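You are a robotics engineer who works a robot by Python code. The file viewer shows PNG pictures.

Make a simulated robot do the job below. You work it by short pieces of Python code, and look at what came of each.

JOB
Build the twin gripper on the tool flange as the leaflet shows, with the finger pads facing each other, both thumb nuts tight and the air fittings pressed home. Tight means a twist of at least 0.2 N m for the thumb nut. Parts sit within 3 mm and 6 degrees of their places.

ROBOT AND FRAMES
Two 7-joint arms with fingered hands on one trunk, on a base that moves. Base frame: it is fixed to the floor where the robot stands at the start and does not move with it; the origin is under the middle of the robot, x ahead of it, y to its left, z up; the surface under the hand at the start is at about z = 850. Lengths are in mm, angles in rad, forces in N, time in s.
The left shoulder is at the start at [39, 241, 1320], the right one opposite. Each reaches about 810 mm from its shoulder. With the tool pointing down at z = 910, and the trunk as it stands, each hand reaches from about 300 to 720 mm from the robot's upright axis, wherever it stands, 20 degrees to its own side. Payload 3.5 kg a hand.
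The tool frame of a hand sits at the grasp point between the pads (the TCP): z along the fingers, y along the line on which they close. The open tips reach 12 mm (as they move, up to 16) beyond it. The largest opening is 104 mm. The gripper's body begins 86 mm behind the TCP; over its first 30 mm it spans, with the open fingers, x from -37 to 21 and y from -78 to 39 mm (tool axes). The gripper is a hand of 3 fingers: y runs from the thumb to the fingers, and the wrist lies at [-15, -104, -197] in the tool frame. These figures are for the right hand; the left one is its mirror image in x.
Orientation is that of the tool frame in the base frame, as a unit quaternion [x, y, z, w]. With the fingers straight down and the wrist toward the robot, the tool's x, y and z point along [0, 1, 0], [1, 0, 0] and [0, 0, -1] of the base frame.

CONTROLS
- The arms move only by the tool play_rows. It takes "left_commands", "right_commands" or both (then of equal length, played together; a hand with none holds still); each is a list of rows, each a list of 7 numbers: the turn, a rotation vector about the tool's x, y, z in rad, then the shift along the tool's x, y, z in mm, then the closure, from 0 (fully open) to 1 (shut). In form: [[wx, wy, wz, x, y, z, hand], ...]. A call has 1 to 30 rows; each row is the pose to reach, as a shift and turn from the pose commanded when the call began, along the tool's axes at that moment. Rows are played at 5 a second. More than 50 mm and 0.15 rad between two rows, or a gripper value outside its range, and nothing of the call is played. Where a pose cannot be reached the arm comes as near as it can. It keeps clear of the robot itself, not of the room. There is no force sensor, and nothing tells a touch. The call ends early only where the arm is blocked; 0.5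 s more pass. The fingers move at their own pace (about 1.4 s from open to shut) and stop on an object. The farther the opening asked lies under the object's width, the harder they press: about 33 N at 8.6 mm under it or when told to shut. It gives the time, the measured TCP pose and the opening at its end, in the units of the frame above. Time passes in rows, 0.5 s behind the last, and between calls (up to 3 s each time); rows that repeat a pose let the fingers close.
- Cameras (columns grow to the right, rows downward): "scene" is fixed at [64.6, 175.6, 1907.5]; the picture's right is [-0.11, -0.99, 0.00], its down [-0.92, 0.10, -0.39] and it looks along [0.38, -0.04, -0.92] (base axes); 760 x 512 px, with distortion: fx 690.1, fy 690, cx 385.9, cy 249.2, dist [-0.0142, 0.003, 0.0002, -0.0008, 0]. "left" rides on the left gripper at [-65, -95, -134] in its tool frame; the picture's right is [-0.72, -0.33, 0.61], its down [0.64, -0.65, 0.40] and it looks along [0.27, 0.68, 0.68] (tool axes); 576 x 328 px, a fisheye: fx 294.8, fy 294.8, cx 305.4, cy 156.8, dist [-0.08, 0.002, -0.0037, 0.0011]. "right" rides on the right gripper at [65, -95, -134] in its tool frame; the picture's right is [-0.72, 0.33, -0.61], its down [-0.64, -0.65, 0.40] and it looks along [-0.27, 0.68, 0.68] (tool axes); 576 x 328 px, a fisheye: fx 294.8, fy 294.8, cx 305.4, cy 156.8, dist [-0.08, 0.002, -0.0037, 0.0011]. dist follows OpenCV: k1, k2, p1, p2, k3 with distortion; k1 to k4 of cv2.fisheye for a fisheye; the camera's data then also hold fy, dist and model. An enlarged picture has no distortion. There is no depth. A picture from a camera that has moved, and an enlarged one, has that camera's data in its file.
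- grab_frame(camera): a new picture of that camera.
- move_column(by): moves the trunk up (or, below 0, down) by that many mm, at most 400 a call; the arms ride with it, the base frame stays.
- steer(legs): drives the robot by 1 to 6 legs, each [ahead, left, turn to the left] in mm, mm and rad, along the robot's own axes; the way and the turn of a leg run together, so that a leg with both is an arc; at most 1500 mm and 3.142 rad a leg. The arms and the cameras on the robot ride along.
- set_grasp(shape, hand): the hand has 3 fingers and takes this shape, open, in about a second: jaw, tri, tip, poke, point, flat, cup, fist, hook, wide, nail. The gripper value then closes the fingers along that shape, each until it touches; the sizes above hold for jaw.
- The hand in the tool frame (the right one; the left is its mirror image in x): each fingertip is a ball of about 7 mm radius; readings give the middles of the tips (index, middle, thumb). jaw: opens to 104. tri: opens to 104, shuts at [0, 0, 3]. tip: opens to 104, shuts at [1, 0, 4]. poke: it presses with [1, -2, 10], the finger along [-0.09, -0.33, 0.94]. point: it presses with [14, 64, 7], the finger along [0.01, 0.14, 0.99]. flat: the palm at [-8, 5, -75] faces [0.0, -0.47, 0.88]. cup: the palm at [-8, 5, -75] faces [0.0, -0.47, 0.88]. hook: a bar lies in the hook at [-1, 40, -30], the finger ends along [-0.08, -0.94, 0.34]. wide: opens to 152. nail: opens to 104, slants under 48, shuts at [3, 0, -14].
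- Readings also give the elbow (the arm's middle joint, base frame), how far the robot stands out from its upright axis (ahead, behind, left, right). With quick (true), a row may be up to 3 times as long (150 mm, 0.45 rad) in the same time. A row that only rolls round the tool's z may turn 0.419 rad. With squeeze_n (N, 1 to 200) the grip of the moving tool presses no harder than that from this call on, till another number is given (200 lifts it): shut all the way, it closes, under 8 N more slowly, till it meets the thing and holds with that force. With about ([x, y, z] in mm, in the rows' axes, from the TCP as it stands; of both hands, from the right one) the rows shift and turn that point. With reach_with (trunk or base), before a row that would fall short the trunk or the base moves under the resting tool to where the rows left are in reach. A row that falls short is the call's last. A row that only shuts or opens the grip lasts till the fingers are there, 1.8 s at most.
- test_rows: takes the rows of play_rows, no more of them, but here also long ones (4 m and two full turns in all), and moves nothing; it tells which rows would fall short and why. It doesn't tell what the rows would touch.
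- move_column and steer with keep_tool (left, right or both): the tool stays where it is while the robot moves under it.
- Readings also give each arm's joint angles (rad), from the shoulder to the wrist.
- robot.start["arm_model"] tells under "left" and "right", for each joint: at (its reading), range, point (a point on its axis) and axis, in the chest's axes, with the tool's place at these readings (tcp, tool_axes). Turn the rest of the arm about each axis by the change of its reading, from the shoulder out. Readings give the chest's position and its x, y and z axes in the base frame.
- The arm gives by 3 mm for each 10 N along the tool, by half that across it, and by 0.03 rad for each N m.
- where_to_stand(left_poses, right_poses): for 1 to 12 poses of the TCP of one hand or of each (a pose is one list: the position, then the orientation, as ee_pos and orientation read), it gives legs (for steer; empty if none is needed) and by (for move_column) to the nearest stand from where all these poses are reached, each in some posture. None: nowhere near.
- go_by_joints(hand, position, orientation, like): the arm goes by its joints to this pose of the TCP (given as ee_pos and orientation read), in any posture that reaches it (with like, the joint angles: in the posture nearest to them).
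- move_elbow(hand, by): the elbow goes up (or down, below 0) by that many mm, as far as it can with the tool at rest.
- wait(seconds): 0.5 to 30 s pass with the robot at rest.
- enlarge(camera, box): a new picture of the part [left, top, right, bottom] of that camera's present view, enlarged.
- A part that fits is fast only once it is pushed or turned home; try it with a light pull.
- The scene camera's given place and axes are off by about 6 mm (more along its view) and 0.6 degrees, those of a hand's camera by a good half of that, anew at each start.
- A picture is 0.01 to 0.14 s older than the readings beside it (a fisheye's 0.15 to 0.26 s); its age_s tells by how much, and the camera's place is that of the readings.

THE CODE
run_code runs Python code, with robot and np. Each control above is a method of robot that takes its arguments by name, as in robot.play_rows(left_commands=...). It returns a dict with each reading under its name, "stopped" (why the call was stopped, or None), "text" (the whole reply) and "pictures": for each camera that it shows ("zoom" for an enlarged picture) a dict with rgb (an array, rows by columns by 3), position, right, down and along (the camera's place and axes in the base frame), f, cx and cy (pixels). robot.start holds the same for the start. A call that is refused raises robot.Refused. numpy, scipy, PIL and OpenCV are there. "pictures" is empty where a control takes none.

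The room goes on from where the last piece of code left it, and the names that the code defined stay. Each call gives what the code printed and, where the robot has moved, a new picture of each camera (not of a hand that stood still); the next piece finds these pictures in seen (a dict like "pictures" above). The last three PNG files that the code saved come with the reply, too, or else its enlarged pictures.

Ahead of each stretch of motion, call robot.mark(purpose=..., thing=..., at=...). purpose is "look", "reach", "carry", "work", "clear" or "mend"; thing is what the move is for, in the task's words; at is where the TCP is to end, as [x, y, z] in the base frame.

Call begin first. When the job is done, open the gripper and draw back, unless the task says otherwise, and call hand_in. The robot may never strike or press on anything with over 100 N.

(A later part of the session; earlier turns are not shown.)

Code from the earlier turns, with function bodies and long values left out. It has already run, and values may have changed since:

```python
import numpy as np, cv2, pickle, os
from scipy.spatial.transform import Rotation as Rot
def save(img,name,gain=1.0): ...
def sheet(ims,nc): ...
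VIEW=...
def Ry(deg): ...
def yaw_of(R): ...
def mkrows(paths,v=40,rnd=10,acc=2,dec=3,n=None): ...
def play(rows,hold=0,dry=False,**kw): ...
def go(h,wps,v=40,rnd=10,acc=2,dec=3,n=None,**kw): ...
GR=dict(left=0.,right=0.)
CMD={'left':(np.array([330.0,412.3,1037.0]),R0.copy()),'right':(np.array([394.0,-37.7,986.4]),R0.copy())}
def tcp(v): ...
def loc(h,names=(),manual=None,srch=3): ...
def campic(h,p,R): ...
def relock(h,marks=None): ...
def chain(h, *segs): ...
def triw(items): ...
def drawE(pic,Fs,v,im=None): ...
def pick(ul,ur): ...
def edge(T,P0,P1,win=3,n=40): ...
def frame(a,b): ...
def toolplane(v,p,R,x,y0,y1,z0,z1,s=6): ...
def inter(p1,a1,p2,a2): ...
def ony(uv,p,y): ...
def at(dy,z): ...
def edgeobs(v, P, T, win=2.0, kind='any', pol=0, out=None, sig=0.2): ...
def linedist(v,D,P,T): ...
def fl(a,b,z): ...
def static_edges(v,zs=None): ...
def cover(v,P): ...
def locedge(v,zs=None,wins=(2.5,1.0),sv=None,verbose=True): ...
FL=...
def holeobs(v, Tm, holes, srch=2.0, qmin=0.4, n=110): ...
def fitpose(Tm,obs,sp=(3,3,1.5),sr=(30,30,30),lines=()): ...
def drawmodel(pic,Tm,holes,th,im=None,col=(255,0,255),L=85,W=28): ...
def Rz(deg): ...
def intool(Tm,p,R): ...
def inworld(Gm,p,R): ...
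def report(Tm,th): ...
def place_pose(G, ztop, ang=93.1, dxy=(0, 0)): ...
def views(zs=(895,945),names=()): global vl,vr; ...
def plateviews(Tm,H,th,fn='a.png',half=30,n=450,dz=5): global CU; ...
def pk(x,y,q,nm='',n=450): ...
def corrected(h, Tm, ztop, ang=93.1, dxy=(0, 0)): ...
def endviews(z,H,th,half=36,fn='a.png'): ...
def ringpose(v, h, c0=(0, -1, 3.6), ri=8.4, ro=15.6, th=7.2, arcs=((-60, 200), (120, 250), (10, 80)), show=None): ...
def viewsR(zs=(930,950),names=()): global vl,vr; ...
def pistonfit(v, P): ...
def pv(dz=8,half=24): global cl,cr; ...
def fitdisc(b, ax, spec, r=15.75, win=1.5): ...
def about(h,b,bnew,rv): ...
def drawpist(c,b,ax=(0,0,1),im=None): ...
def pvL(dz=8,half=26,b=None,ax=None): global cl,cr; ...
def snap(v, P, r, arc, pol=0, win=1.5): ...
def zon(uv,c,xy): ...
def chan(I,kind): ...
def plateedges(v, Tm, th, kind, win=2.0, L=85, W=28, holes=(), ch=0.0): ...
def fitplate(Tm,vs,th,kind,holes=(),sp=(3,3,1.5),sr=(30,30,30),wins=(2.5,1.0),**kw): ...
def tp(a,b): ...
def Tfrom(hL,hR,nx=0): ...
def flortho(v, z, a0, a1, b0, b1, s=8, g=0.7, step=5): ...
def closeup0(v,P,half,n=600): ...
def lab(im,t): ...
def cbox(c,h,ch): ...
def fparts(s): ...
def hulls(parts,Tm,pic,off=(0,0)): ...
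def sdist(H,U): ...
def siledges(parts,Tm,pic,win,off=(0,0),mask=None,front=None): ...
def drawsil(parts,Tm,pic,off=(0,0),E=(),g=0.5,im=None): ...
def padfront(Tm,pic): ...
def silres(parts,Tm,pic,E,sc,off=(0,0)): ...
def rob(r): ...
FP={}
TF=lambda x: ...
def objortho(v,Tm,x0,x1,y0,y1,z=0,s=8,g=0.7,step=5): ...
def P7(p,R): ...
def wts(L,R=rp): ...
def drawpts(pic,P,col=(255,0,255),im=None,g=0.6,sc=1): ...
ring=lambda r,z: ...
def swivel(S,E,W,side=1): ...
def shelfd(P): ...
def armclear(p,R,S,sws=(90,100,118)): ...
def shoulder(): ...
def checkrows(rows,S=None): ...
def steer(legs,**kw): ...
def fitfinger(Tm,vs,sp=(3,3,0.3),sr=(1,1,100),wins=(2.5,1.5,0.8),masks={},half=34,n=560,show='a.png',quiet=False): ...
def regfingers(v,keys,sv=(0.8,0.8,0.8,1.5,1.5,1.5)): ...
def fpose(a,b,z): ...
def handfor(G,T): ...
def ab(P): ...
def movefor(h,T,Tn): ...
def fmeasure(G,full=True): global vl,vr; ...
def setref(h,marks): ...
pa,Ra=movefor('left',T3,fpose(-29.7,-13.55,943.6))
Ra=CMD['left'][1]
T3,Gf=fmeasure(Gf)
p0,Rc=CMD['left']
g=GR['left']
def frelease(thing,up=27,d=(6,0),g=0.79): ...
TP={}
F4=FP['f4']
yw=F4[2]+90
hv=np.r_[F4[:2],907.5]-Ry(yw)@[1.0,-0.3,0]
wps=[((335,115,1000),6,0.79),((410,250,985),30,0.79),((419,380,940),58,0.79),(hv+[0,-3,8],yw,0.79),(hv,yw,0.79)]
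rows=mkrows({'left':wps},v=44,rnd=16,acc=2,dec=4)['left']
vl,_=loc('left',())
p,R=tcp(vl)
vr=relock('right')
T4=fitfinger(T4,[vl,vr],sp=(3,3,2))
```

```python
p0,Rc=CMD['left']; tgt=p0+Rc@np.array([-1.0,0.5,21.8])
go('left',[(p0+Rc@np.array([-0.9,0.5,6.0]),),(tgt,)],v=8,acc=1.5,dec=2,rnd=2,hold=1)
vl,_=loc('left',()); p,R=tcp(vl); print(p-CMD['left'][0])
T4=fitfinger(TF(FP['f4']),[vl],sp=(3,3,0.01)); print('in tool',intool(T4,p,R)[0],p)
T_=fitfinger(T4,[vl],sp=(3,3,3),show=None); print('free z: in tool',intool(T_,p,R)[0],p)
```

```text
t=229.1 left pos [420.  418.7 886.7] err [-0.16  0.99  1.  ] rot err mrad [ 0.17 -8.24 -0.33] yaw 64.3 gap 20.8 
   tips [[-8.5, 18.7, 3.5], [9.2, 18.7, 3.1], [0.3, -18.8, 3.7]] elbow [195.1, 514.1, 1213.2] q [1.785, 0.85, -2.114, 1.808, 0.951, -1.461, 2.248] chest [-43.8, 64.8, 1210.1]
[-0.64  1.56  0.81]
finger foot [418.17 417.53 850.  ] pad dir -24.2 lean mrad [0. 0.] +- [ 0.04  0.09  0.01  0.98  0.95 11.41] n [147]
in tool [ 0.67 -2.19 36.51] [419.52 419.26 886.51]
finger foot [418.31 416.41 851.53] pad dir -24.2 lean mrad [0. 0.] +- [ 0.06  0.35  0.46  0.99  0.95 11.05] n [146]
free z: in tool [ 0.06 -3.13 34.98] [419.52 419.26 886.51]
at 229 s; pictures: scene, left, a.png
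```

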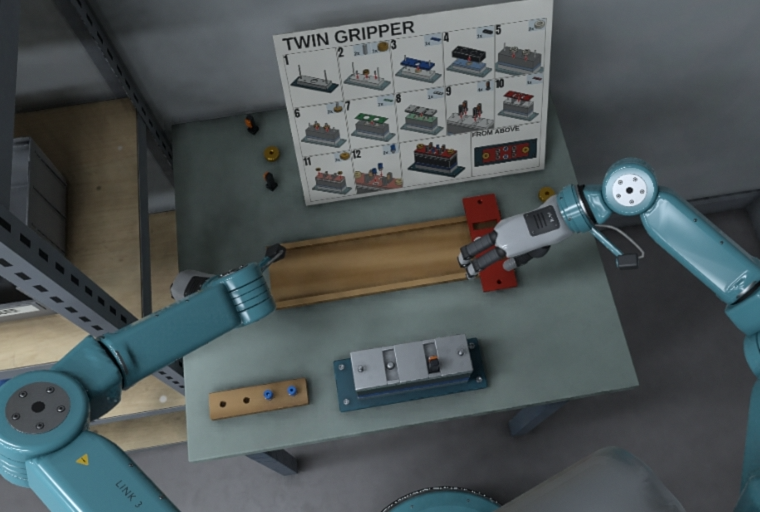

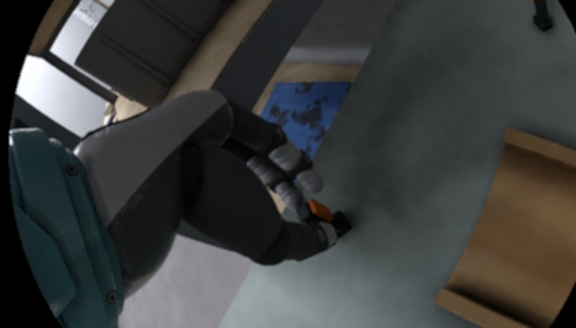

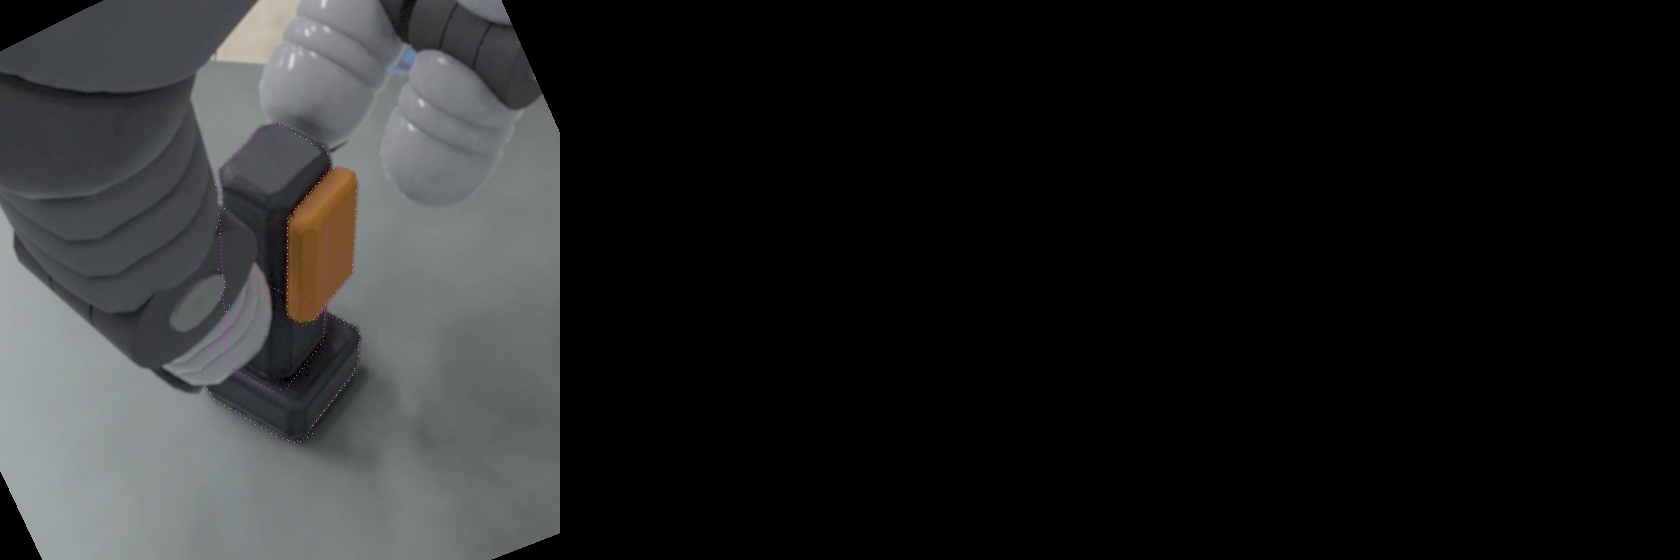

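```python
p0,Rc=CMD['left']; p0=p0+Rc@np.array([-0.5,-2.6,0]); g=0.96
play({'left':[(p0,Rc,0.79),(p0,Rc,g),(p0,Rc,g)]},squeeze_n=5)
robot.mark(purpose='carry',thing='second finger',at=[297.,93.,969.])
play({'left':[(p0+[0,0,1.5],Rc,g),(p0+[0,0,5],Rc,g),(p0+[0,-1,11],Rc,g),(p0+[0,-2,15],Rc,g)]},hold=1)
vl,_=loc('left',()); p,R=tcp(vl)
Gf=(np.array([0.9,0,35.8]),R.T@Rz(-25))
T4=fitfinger(inworld(Gf,p,R),[vl],sp=(3,3,0.7),sr=(80,80,100),wins=(3,2,1.2,0.8)); Gf=intool(T4,p,R); print('in tool',Gf[0],'axis',Gf[1][:,2]*1000,'pad',Gf[1][:,0]*1000)
```

```text
t=230.8 left pos [421.9 414.9 887.1] err [ 2.42 -0.25  1.4 ] rot err mrad [ 0.17 -8.24 -0.33] yaw 64.3 gap 7.5 
   tips [[-7.9, 7.1, 4.0], [9.0, 10.0, 3.3], [-1.5, -12.0, 2.3]] elbow [194.9, 515.5, 1213.7] q [1.784, 0.845, -2.112, 1.81, 0.951, -1.464, 2.251] chest [-43.8, 64.8, 1210.1]
t=232.0 left pos [419.1 413.2 902.2] err [-0.38  0.05  1.5 ] rot err mrad [ 0.17 -8.24 -0.33] yaw 64.3 gap 7.6 
   tips [[-7.9, 7.1, 4.0], [9.0, 10.0, 3.3], [-0.1, -11.6, 2.3]] elbow [193.2, 514.5, 1217.0] q [1.81, 0.857, -2.094, 1.834, 0.972, -1.496, 2.239] chest [-43.8, 64.8, 1210.1]
finger foot [415.25 415.17 866.06] pad dir -7.2 lean mrad [52. 18.] +- [ 0.08  0.47  0.58  7.86  4.   12.64] n [121]
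in tool [ 3.71 -2.27 35.69] axis [ -44.74   40.11 -998.19] pad [-945.92  319.67   55.24]
at 232 s; pictures: scene, left, a.png
```

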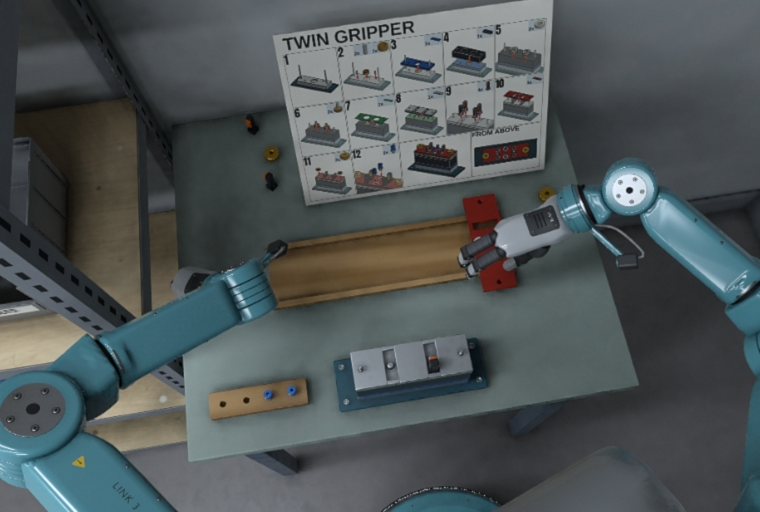

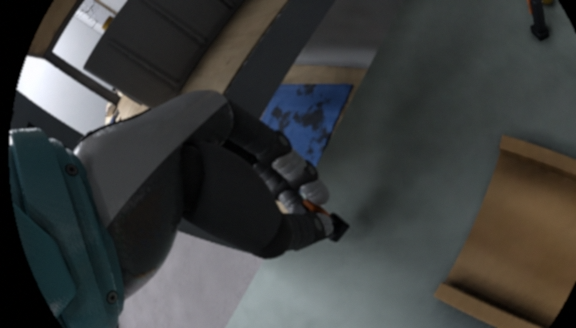

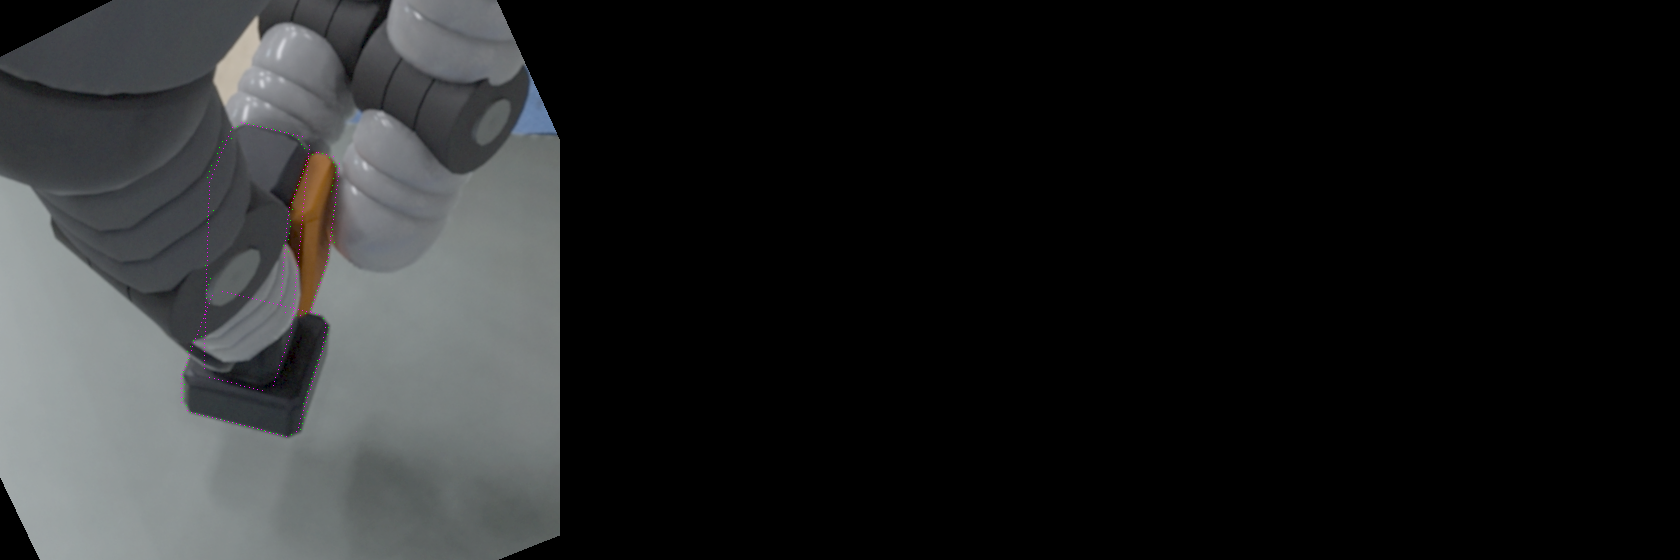

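```python
pp,RR=handfor(Gf,fpose(-29.8,15.5,949.0)); pp=pp+[0.5,0,1.5]; print(pp,yaw_of(RR))
wps=[((421,405,930),60),((428,300,965),8),((400,180,990),-58),((345,108,994),RR),(pp+[8,0,3],RR),(pp,RR)]
rows=mkrows({'left':wps},v=43,rnd=16,acc=2,dec=4)['left']; print(len(rows),min(armclear(p,R,shoulder())[1].min() for p,R,g in rows))
play({'left':rows},hold=1)
vl,_=loc('left',()); locedge(vl,(947,957)); vr=relock('right'); p,R=tcp(vl)
T4=fitfinger(inworld(Gf,p,R),[vl],sp=(3,3,1),sr=(60,60,150),wins=(3,2,1.2,0.8),show=None); G1=intool(T4,p,R); print('in tool',G1[0],'axis',G1[1][:,2]*1000,'pad',G1[1][:,0]*1000)
T4=fitfinger(T4,[vl,vr],sp=(3,3,3),sr=(60,60,100),wins=(2,1.2,0.8),n=660); print(ab(T4[0]))
```

```text
[297.74  92.64 986.39] -105.55840031077017
26 55.0
t=237.5 left pos [299.1  92.3 986.1] err [ 1.36 -0.34 -0.29] rot err mrad [ 3.78 -0.27  3.54] yaw -105.6 gap 7.7 
   tips [[-7.9, 7.3, 2.9], [9.0, 10.0, 3.3], [1.0, -12.7, 1.9]] elbow [241.6, 446.1, 1231.3] q [1.801, 0.579, -1.803, 1.866, 2.114, -0.862, -0.785] chest [-44.3, 66.0, 1211.6]
L137 e [ 1.67  0.15 -1.04  0.15 -4.43  0.33] tcp [299.76  93.19 984.2 ] tcp-cmd [ 2.02  0.55 -2.19] rot [ 4.07 -7.68  3.61]
     long1:1:0.98 short1:5:-0.03 long-1:14:-0.10 stud1:10:0.32 stud1:10:-0.09 stud-1:5:-0.73 stud-1:9:-0.20
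R138 match [0.87, 0.96, 0.91] shift [-0.11  0.05 -0.08 -0.02  0.15 -0.04] rms 0.58
finger foot [302.78  93.64 947.69] pad dir -177.1 lean mrad [  7. -12.] +- [ 0.17  0.61  0.76  9.33  4.27 13.83] n [118]
in tool [ 4.19 -2.47 36.31] axis [ -28.37   43.96 -998.63] pad [-948.78  313.3    40.75]
finger foot [303.06  93.8  947.98] pad dir -178.5 lean mrad [-1. -9.] +- [ 0.04  0.07  0.07  5.05  2.94 10.12] n [117, 110]
[-29.07  19.12 947.98]
at 238 s; pictures: scene, left, a.png
```

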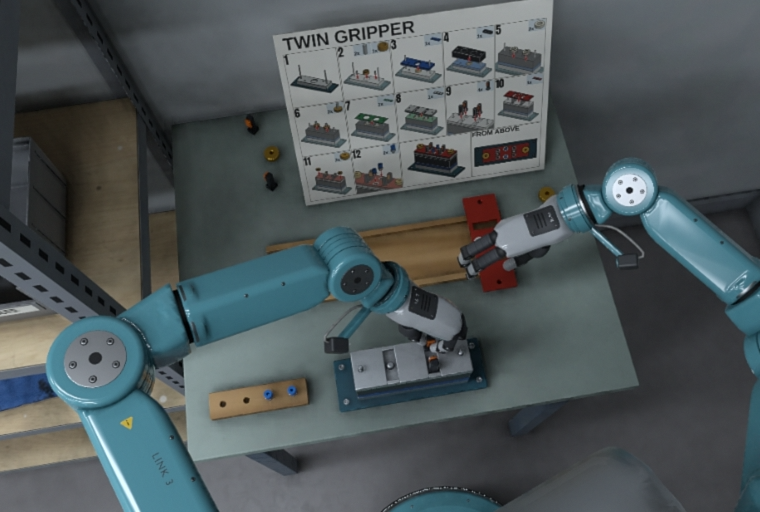

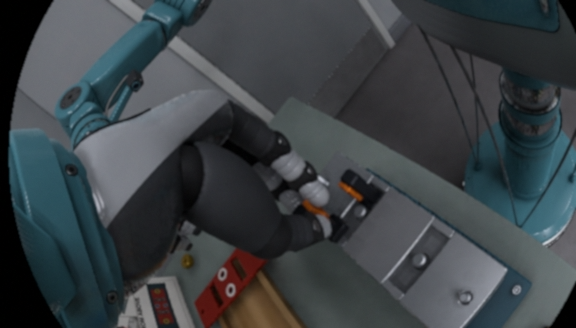

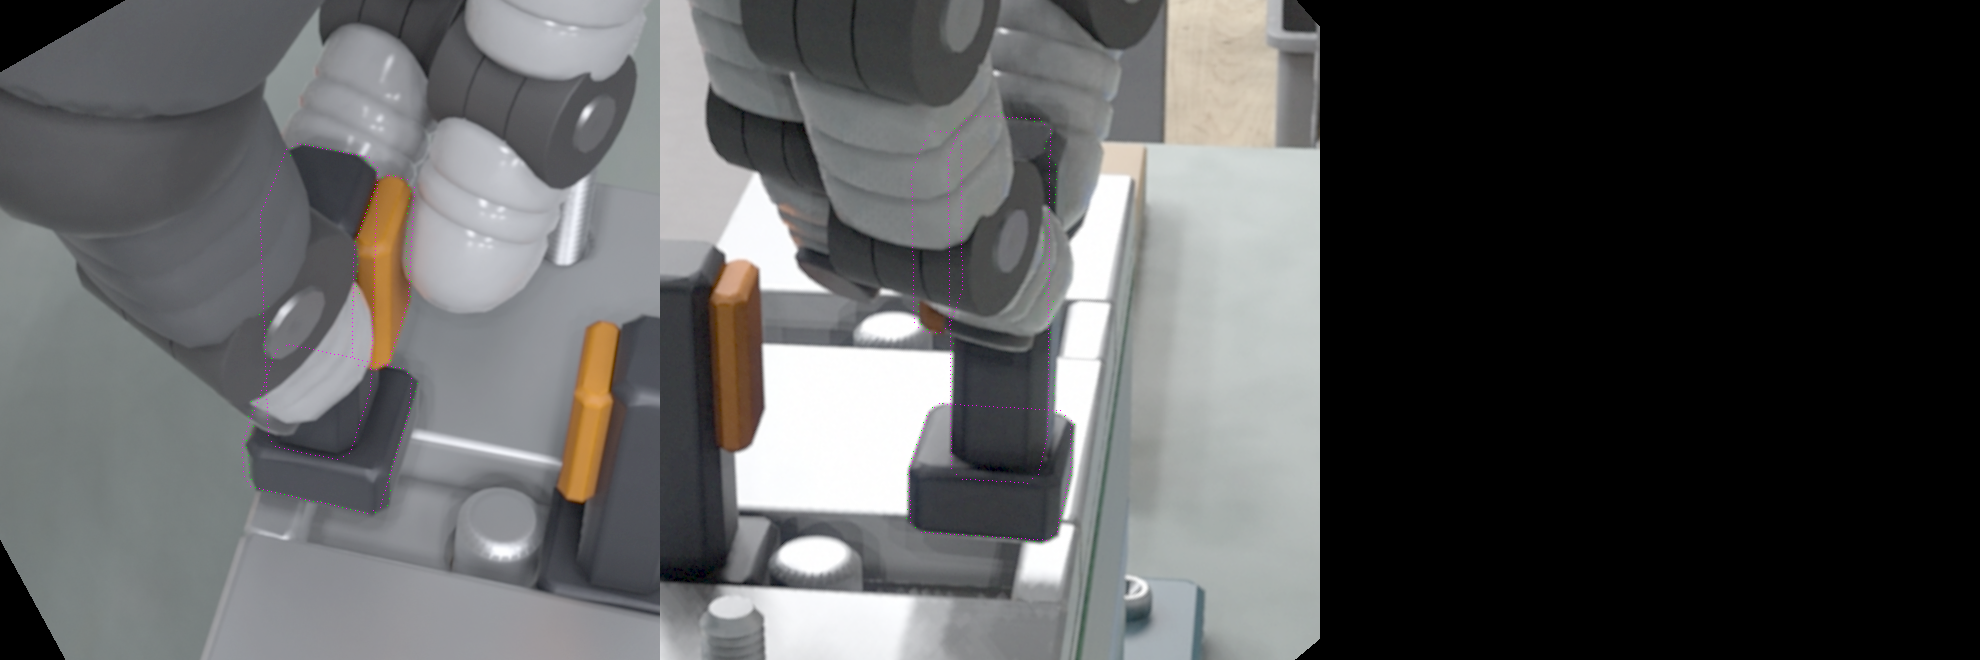

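```python
def pocketviews(a0,fn='b.png'):
    save(sheet([flortho(vl,942.2,-48,-12,-32,32,11),flortho(vr,942.2,-48,-12,-32,32,11,1.2),flortho(vr,942.2,12,48,-32,32,11,1.2),flortho(vl,942.2,12,48,-32,32,11)],4),fn)
pocketviews(-30)
T_=fitfinger(TP['Rn'],[vl,vr],sp=(2,2,2),sr=(5,5,60),wins=(2,1.2,0.8)); print(ab(T_[0]))
```

```text
finger foot [270.32  92.89 932.91] pad dir 4.4 lean mrad [ -4. -14.] +- [ 0.05  0.13  0.08  4.64  2.79 13.07] n [91, 153]
[-28.22 -13.62 932.91]
at 238 s; pictures: b.png, a.png
```

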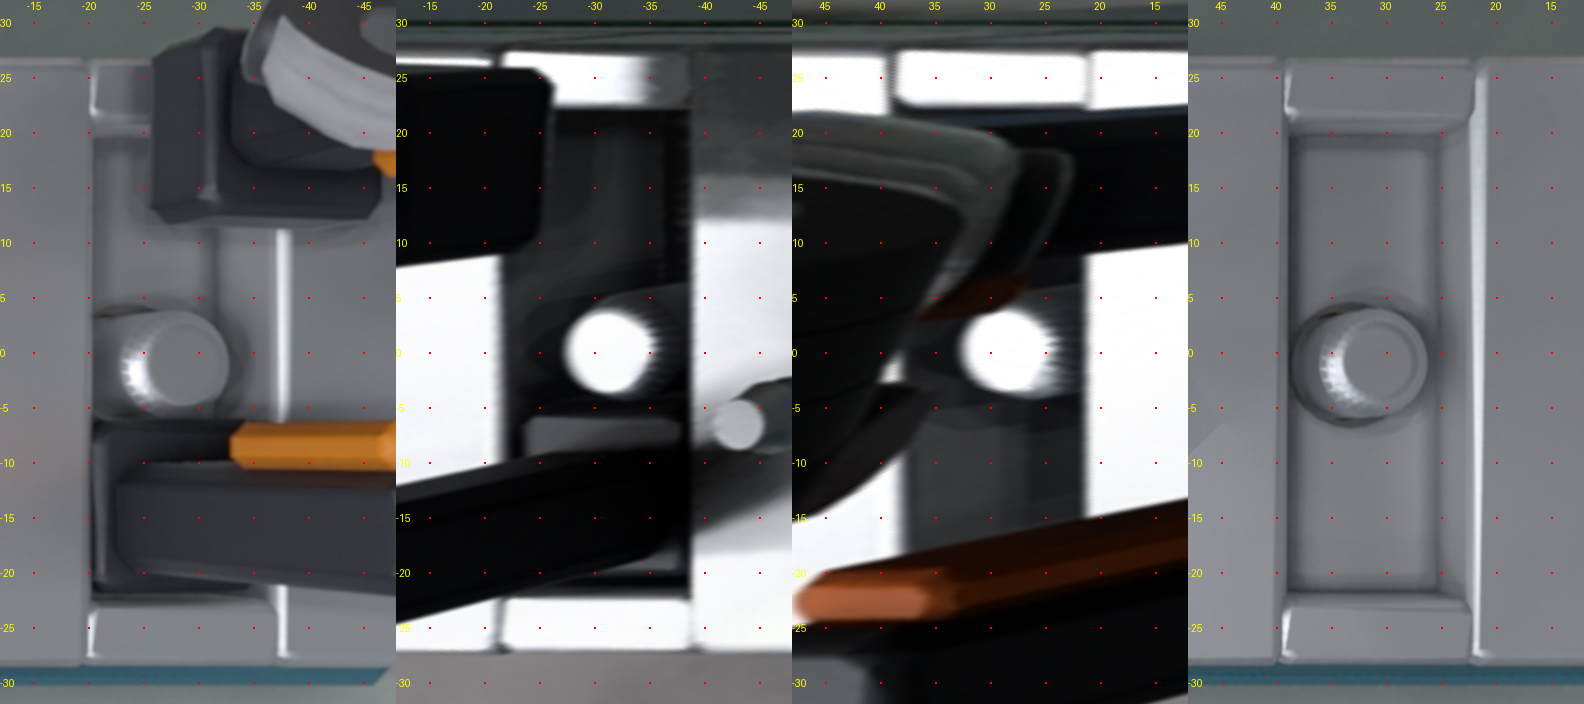

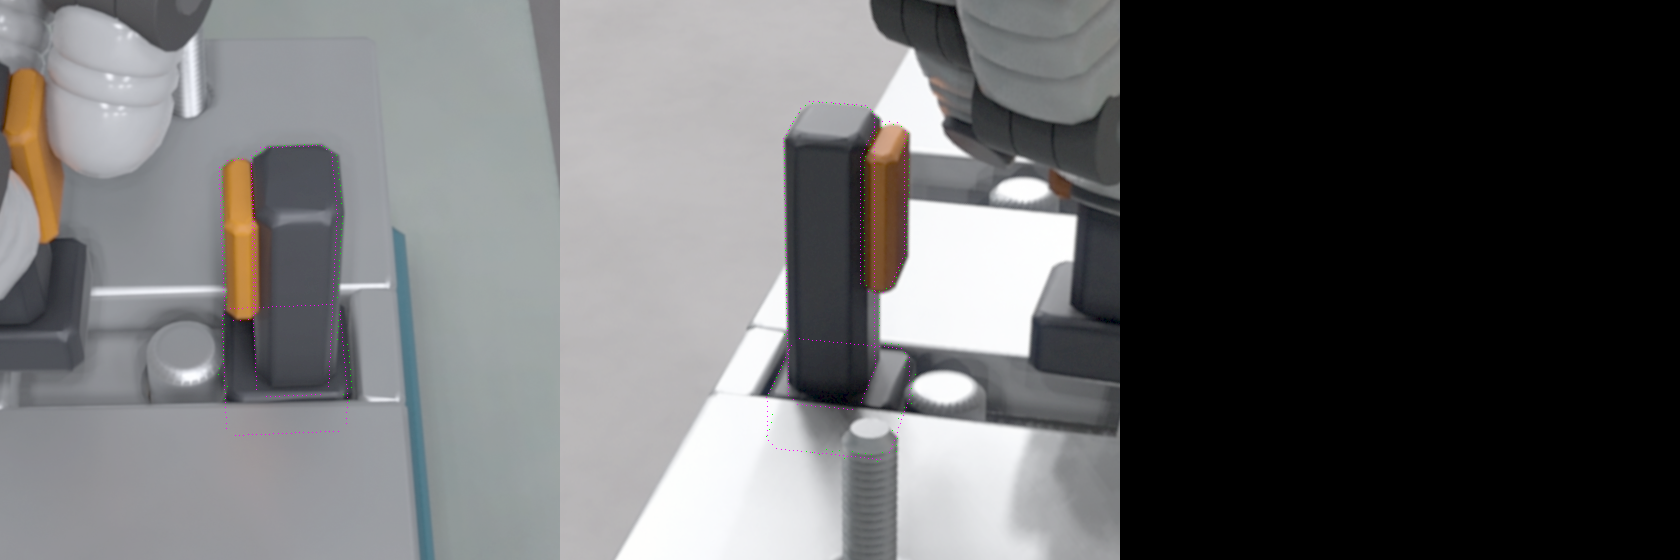

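```python
def shiftview(v,da,db,dz=0): VIEW[v]['e'][:3]+=da*FL['u']+db*FL['w']+[0,0,dz]
shiftview(vl,-1.0,0.8)
T4=fitfinger((T4[0]-FL['u'],T4[1]),[vl,vr],sp=(3,3,3),sr=(60,60,100),wins=(2,1.2,0.8),show=None); print(ab(T4[0]))
p,R=tcp(vl); Gf=intool(T4,p,R)
pa,Ra=movefor('left',T4,fpose(-30.0,13.7,944.6)); g=GR['left']; p0=CMD['left'][0]
play({'left':[(p0+(pa-p0)*[0.4,0.4,0.2],Ra,g),(p0+(pa-p0)*[0.85,0.85,0.6],Ra,g),(pa,Ra,g)]},hold=1)
T4,Gf=fmeasure(Gf); pocketviews(0)
```

```text
finger foot [303.25  93.03 948.34] pad dir -179.0 lean mrad [16. -5.] +- [0.04 0.07 0.07 5.08 2.92 9.  ] n [114, 111]
[-29.85  19.26 948.34]
t=238.4 left pos [291.3  91.6 983.6] err [-0.34 -0.67  0.99] rot err mrad [-2.53 -0.02  1.  ] yaw -103.5 gap 7.7 
   tips [[-7.9, 7.3, 2.9], [9.0, 10.0, 3.3], [1.0, -12.7, 1.9]] elbow [240.0, 453.5, 1233.4] q [1.812, 0.6, -1.822, 1.925, 2.063, -0.799, -0.717] chest [-44.1, 65.9, 1211.6]
R140 match [0.87, 0.95, 0.91] shift [-0.02  0.12 -0.06  0.05  0.08 -0.13] rms 0.52
finger foot [296.02  91.57 946.29] pad dir -177.0 lean mrad [ 1. -6.] +- [0.04 0.08 0.06 5.2  3.23 9.19] n [117, 111]
foot a,b,z [-30.92  11.97 946.29] in tool [ 4.59 -2.02 37.13] axis [ -22.   47. -999.] tcp-cmd [ 0.67 -0.33  0.97]
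at 238 s; pictures: scene, left, a.png, b.png
```

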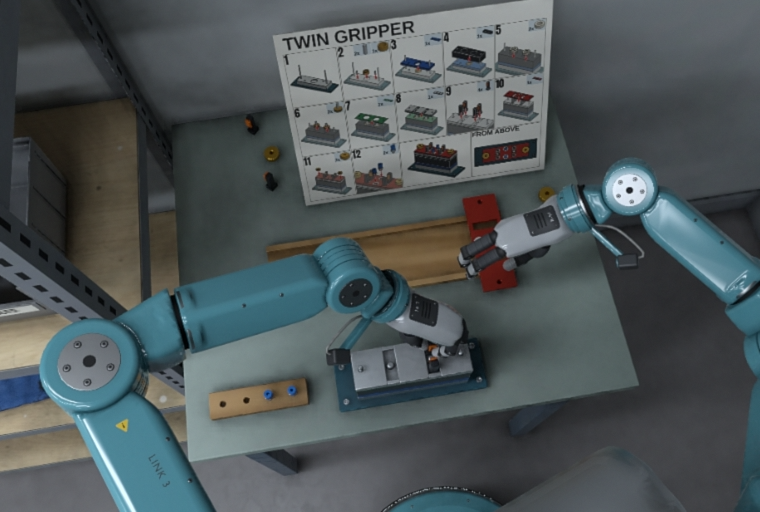

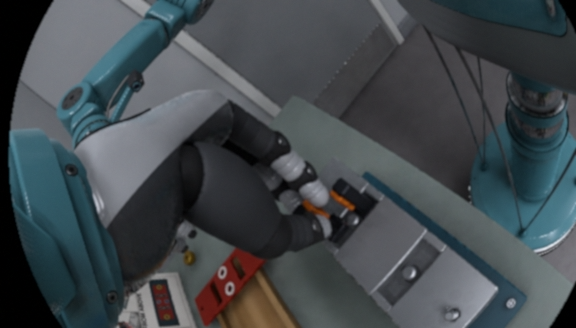

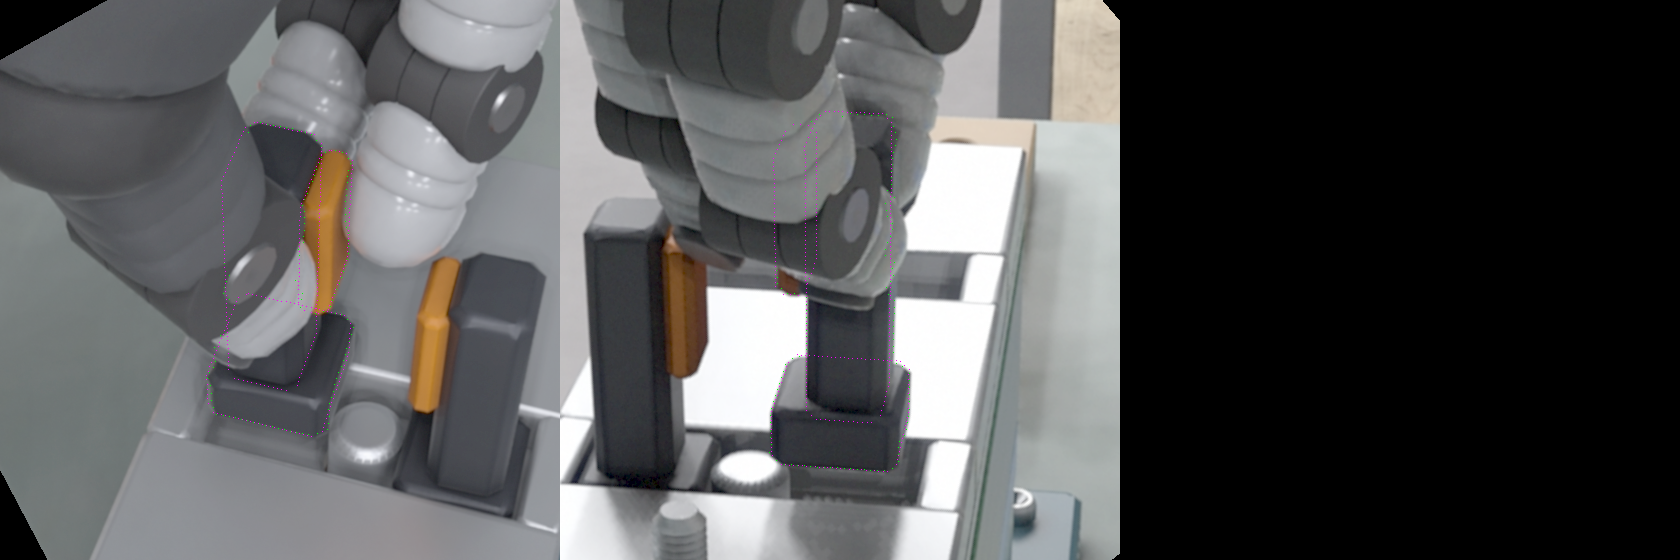

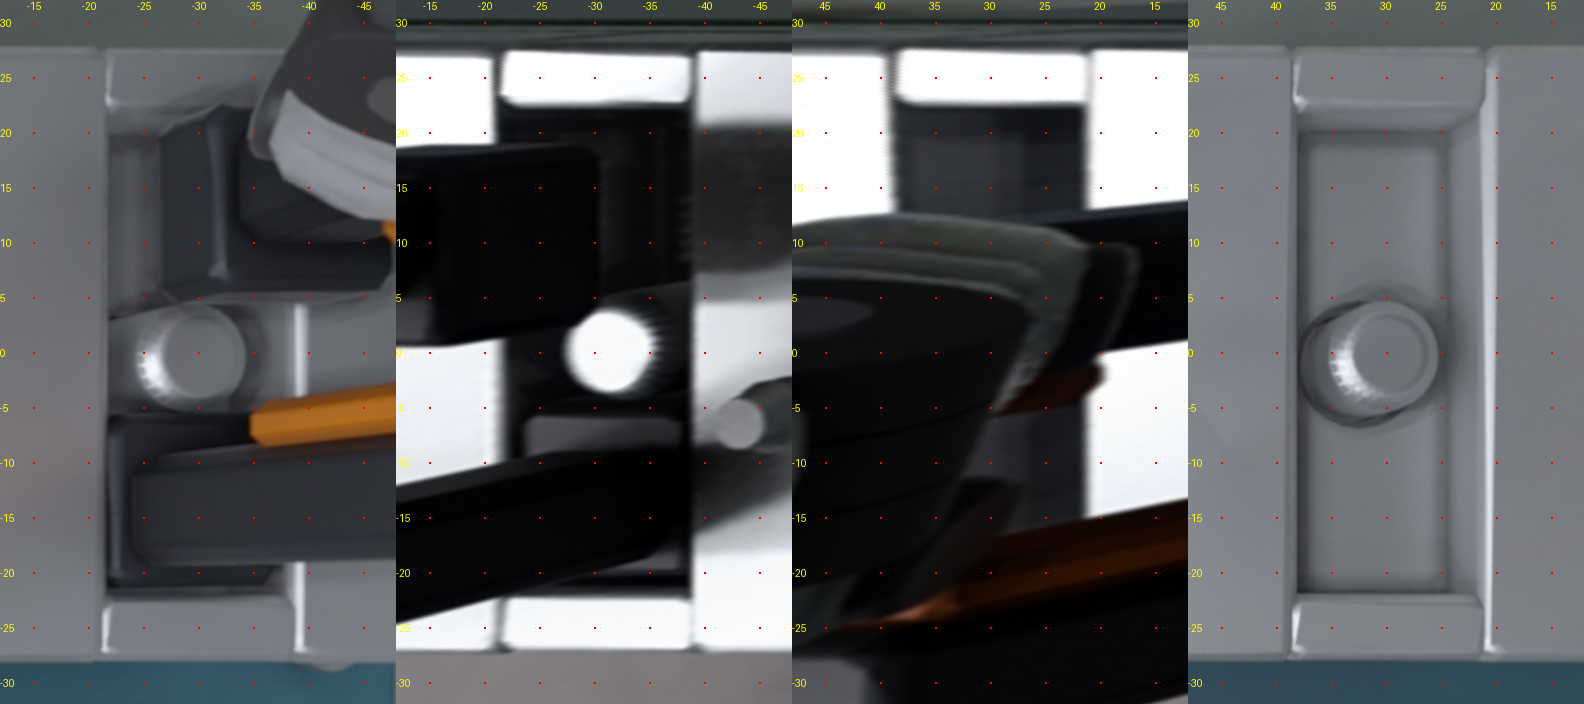

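```python
p0,Ra=CMD['left']; g=GR['left']; pa=p0+0.5*FL['u']+1.7*FL['w']+[0,0,-1.5]
play({'left':[(pa,Ra,g),(pa+[0,0,-0.7],Ra,g)]},hold=1)
T4,Gf=fmeasure(Gf); pocketviews(0)
```

```text
t=239.1 left pos [292.8  92.2 981.8] err [-0.51 -0.66  1.39] rot err mrad [-2.53 -0.02  1.  ] yaw -103.5 gap 7.7 
   tips [[-7.9, 7.3, 2.9], [9.0, 10.0, 3.3], [1.0, -12.7, 1.9]] elbow [239.7, 451.0, 1229.4] q [1.805, 0.6, -1.824, 1.92, 2.061, -0.799, -0.726] chest [-44.1, 65.9, 1211.6]
R142 match [0.88, 0.95, 0.9] shift [-0.03  0.11 -0.    0.08  0.07 -0.06] rms 0.50
finger foot [296.01  92.74 943.43] pad dir -177.3 lean mrad [5. 3.] +- [0.04 0.07 0.06 5.12 3.   9.07] n [118, 108]
foot a,b,z [-29.76  12.01 943.43] in tool [ 4.19 -2.17 36.51] axis [ -23.   39. -999.] tcp-cmd [-0.55  0.02 -0.3 ]
at 239 s; pictures: scene, a.png, b.png
```

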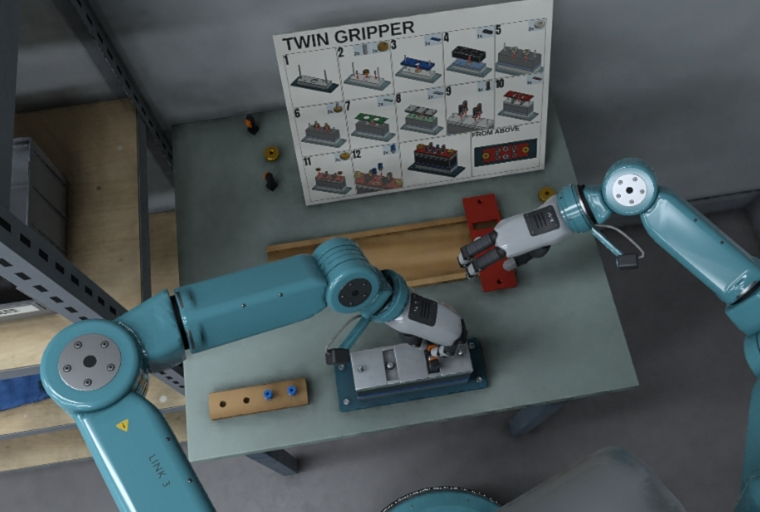

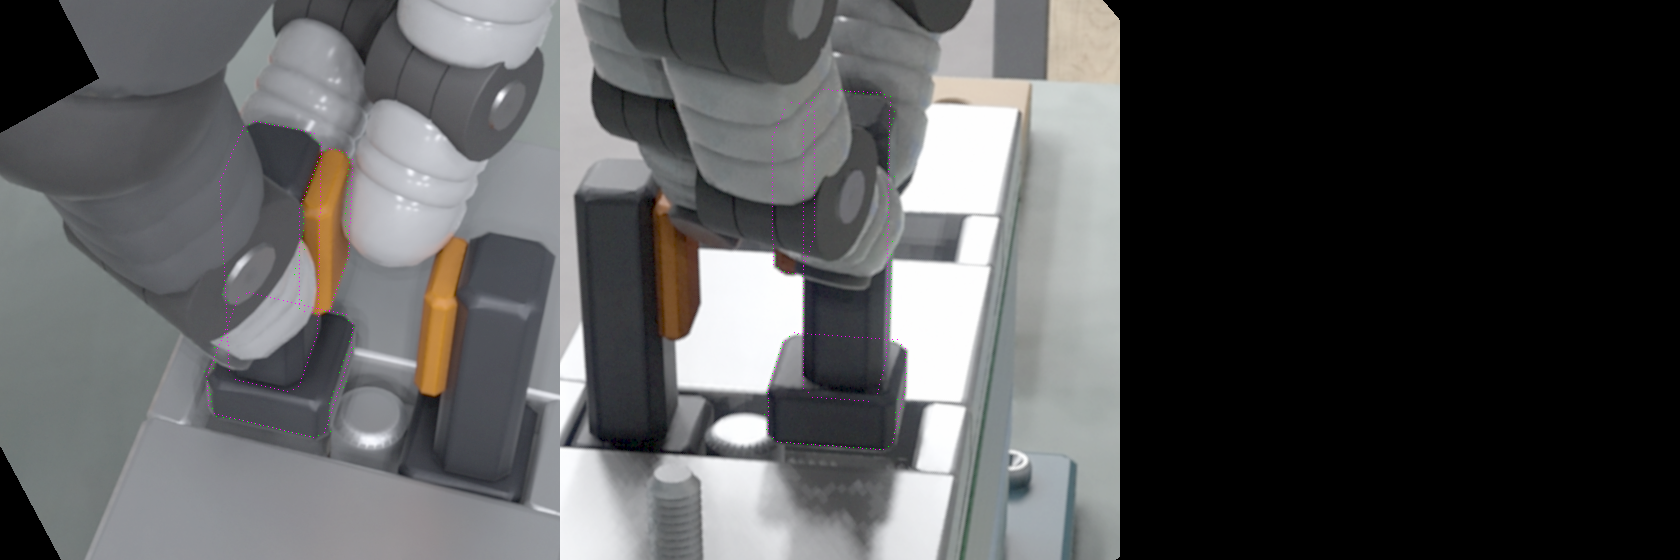

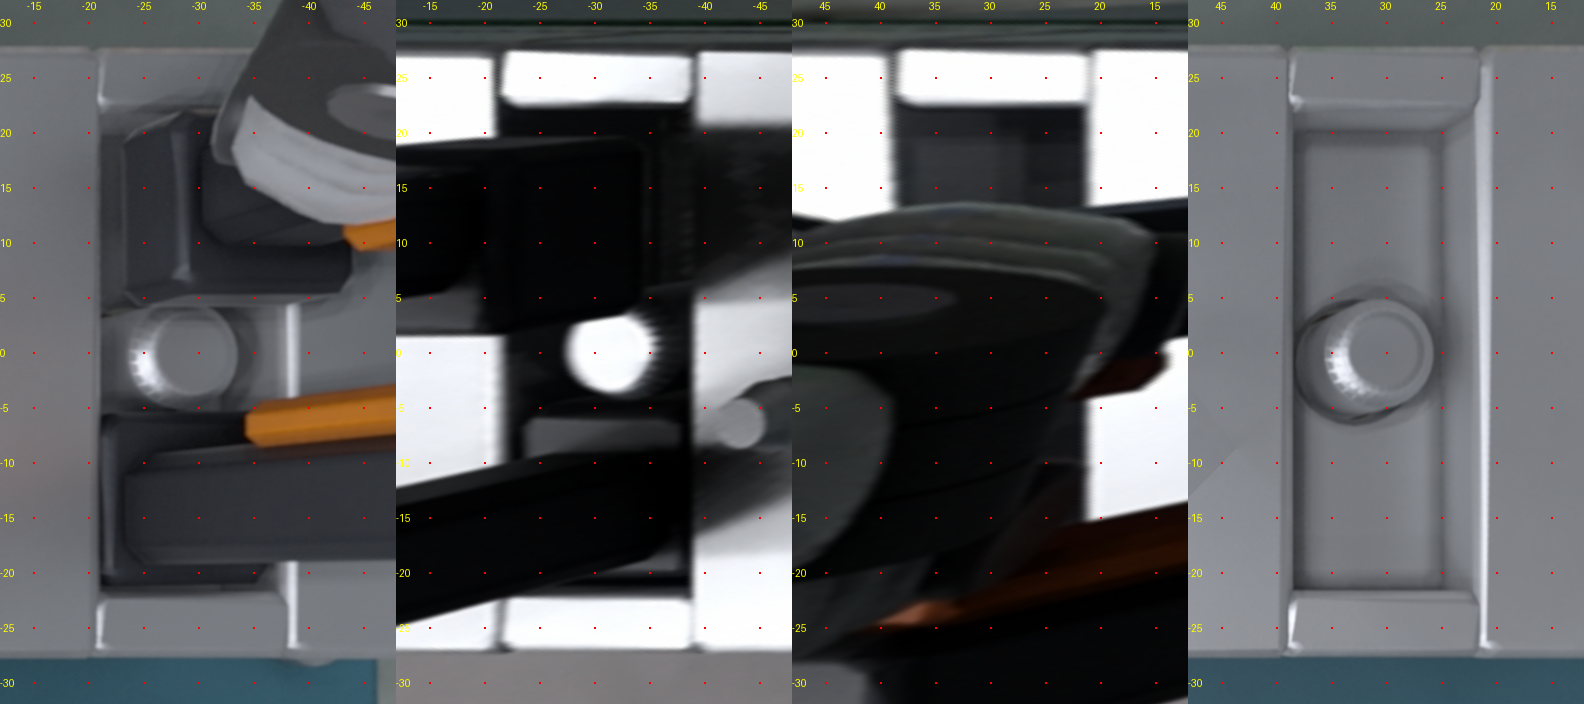

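```python
p0,Ra=CMD['left']; g=GR['left']; pa=p0+1.6*FL['w']+[0,0,-0.3]
play({'left':[(pa,Ra,g)]},hold=1)
T4,Gf=fmeasure(Gf); pocketviews(0)
```

```text
t=239.7 left pos [294.4  92.  980.5] err [-0.51 -0.95  0.39] rot err mrad [-2.53 -0.02  1.  ] yaw -103.5 gap 7.7 
   tips [[-7.9, 7.3, 2.9], [9.0, 10.0, 3.3], [1.0, -12.7, 1.9]] elbow [239.7, 451.0, 1229.4] q [1.801, 0.599, -1.822, 1.913, 2.063, -0.803, -0.73] chest [-44.1, 65.9, 1211.6]
R144 match [0.88, 0.95, 0.9] shift [-0.05 -0.03 -0.01 -0.06  0.11 -0.01] rms 0.59
finger foot [297.28  91.35 943.41] pad dir -176.8 lean mrad [ 19. -21.] +- [ 0.05  0.07  0.07  4.78  3.09 10.31] n [122, 110]
foot a,b,z [-31.21  13.21 943.41] in tool [ 4.6  -1.12 38.72] axis [  -4.   61. -998.] tcp-cmd [-0.92 -0.17  2.14]
at 240 s; pictures: scene, a.png, b.png
```

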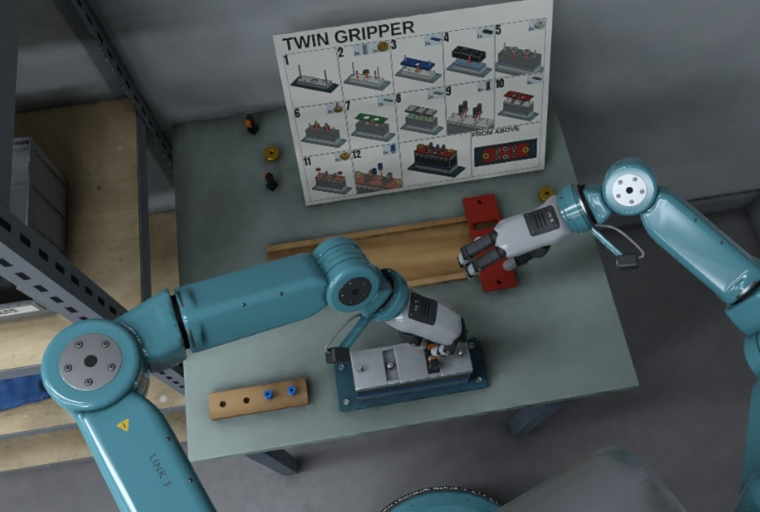

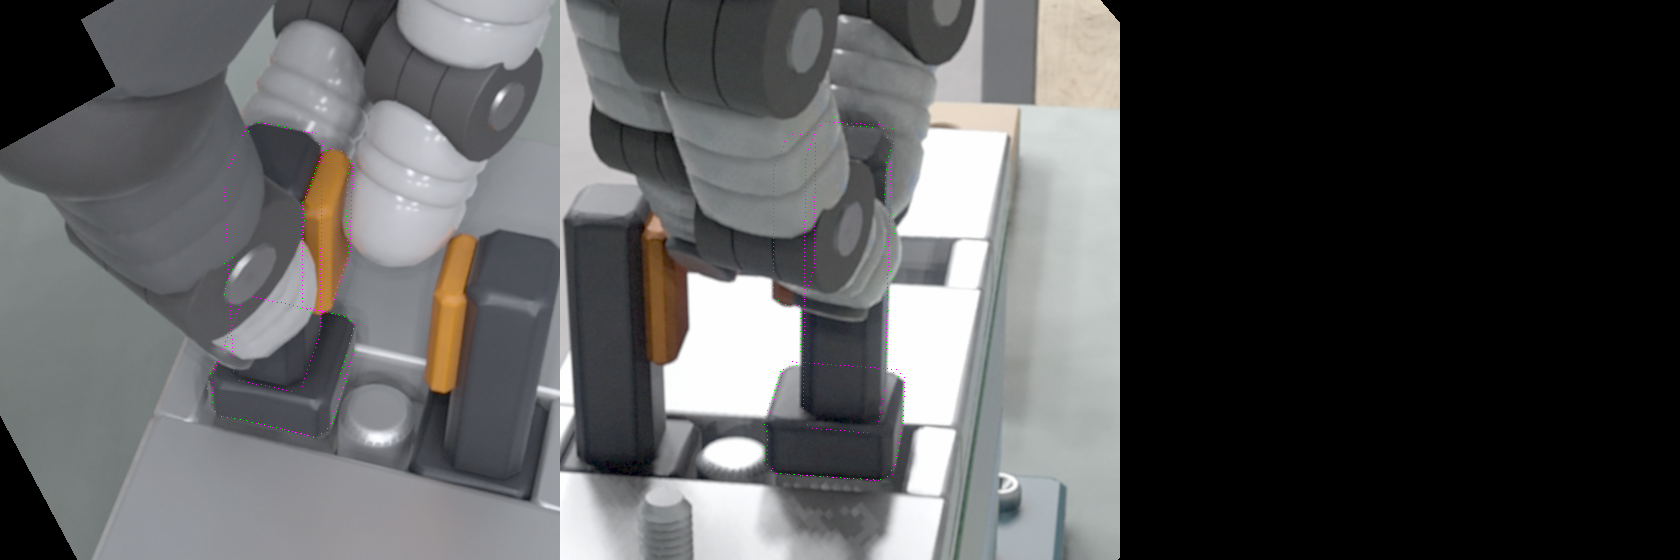

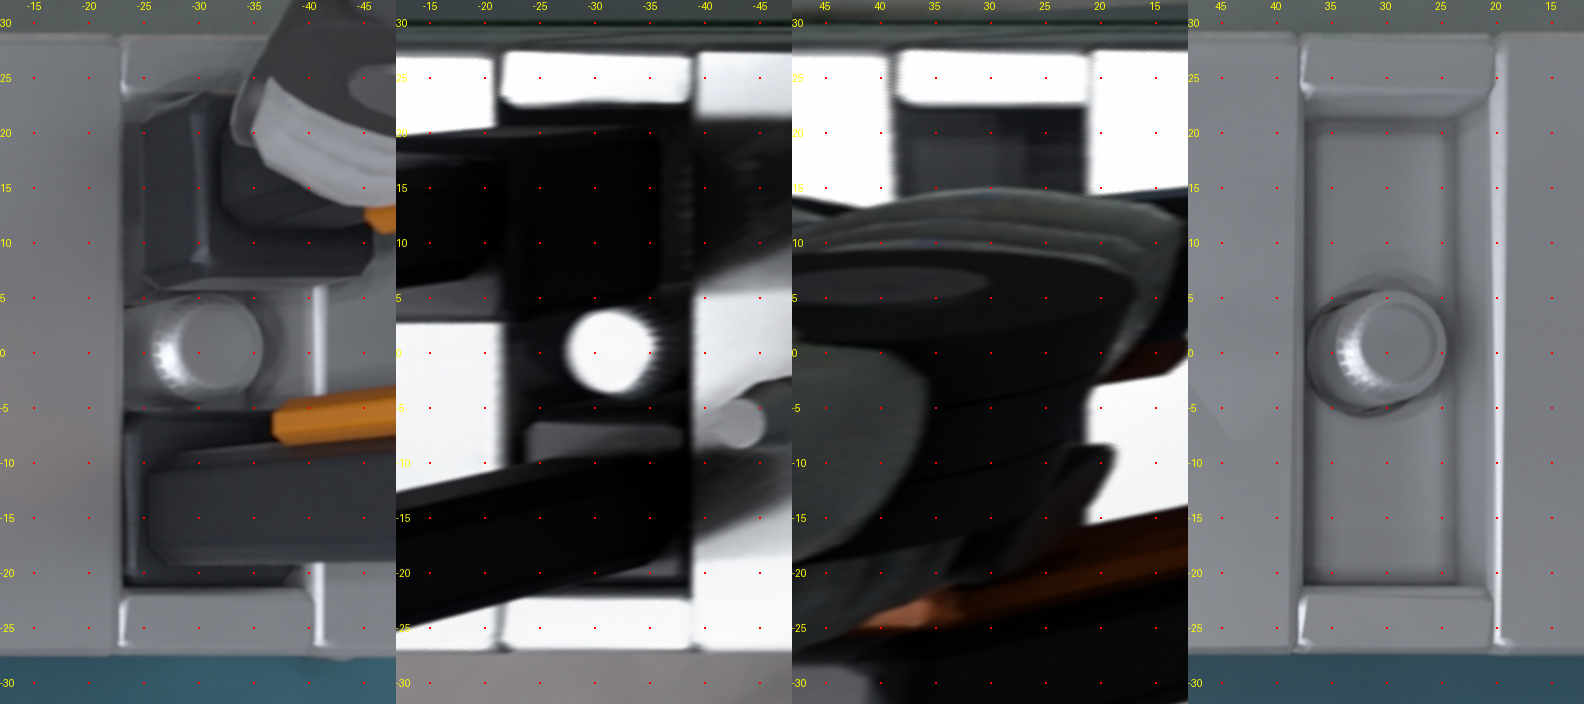

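```python
p0,Ra=CMD['left']; g=GR['left']; pa=p0+0.3*FL['w']
play({'left':[(pa+[0,0,-dz],Ra,g) for dz in (1.2,3,5)]},hold=1)
Gf=(np.array([4.3,-2.1,36.6]),Gf[1])
T4,Gf=fmeasure(Gf)
```

```text
t=240.5 left pos [296.5  94.2 977. ] err [1.3  1.24 1.89] rot err mrad [-2.53 -0.02  1.  ] yaw -103.5 gap 7.7 
   tips [[-7.9, 7.3, 2.9], [9.0, 10.0, 3.3], [1.0, -12.7, 1.9]] elbow [241.2, 453.2, 1227.0] q [1.791, 0.599, -1.824, 1.906, 2.058, -0.801, -0.738] chest [-44.0, 65.9, 1211.6]
R146 match [0.88, 0.96, 0.9] shift [-0.02  0.01 -0.05 -0.04  0.01 -0.  ] rms 0.47
finger foot [298.15  92.59 937.9 ] pad dir -176.1 lean mrad [-17.  27.] +- [ 0.05  0.09  0.09  5.27  2.98 10.23] n [117, 105]
foot a,b,z [-30.02  14.15 937.9 ] in tool [ 4.88 -1.67 36.28] axis [ -46.   19. -999.] tcp-cmd [-1.01  0.4  -0.77]
at 241 s; pictures: scene, left, a.png
```

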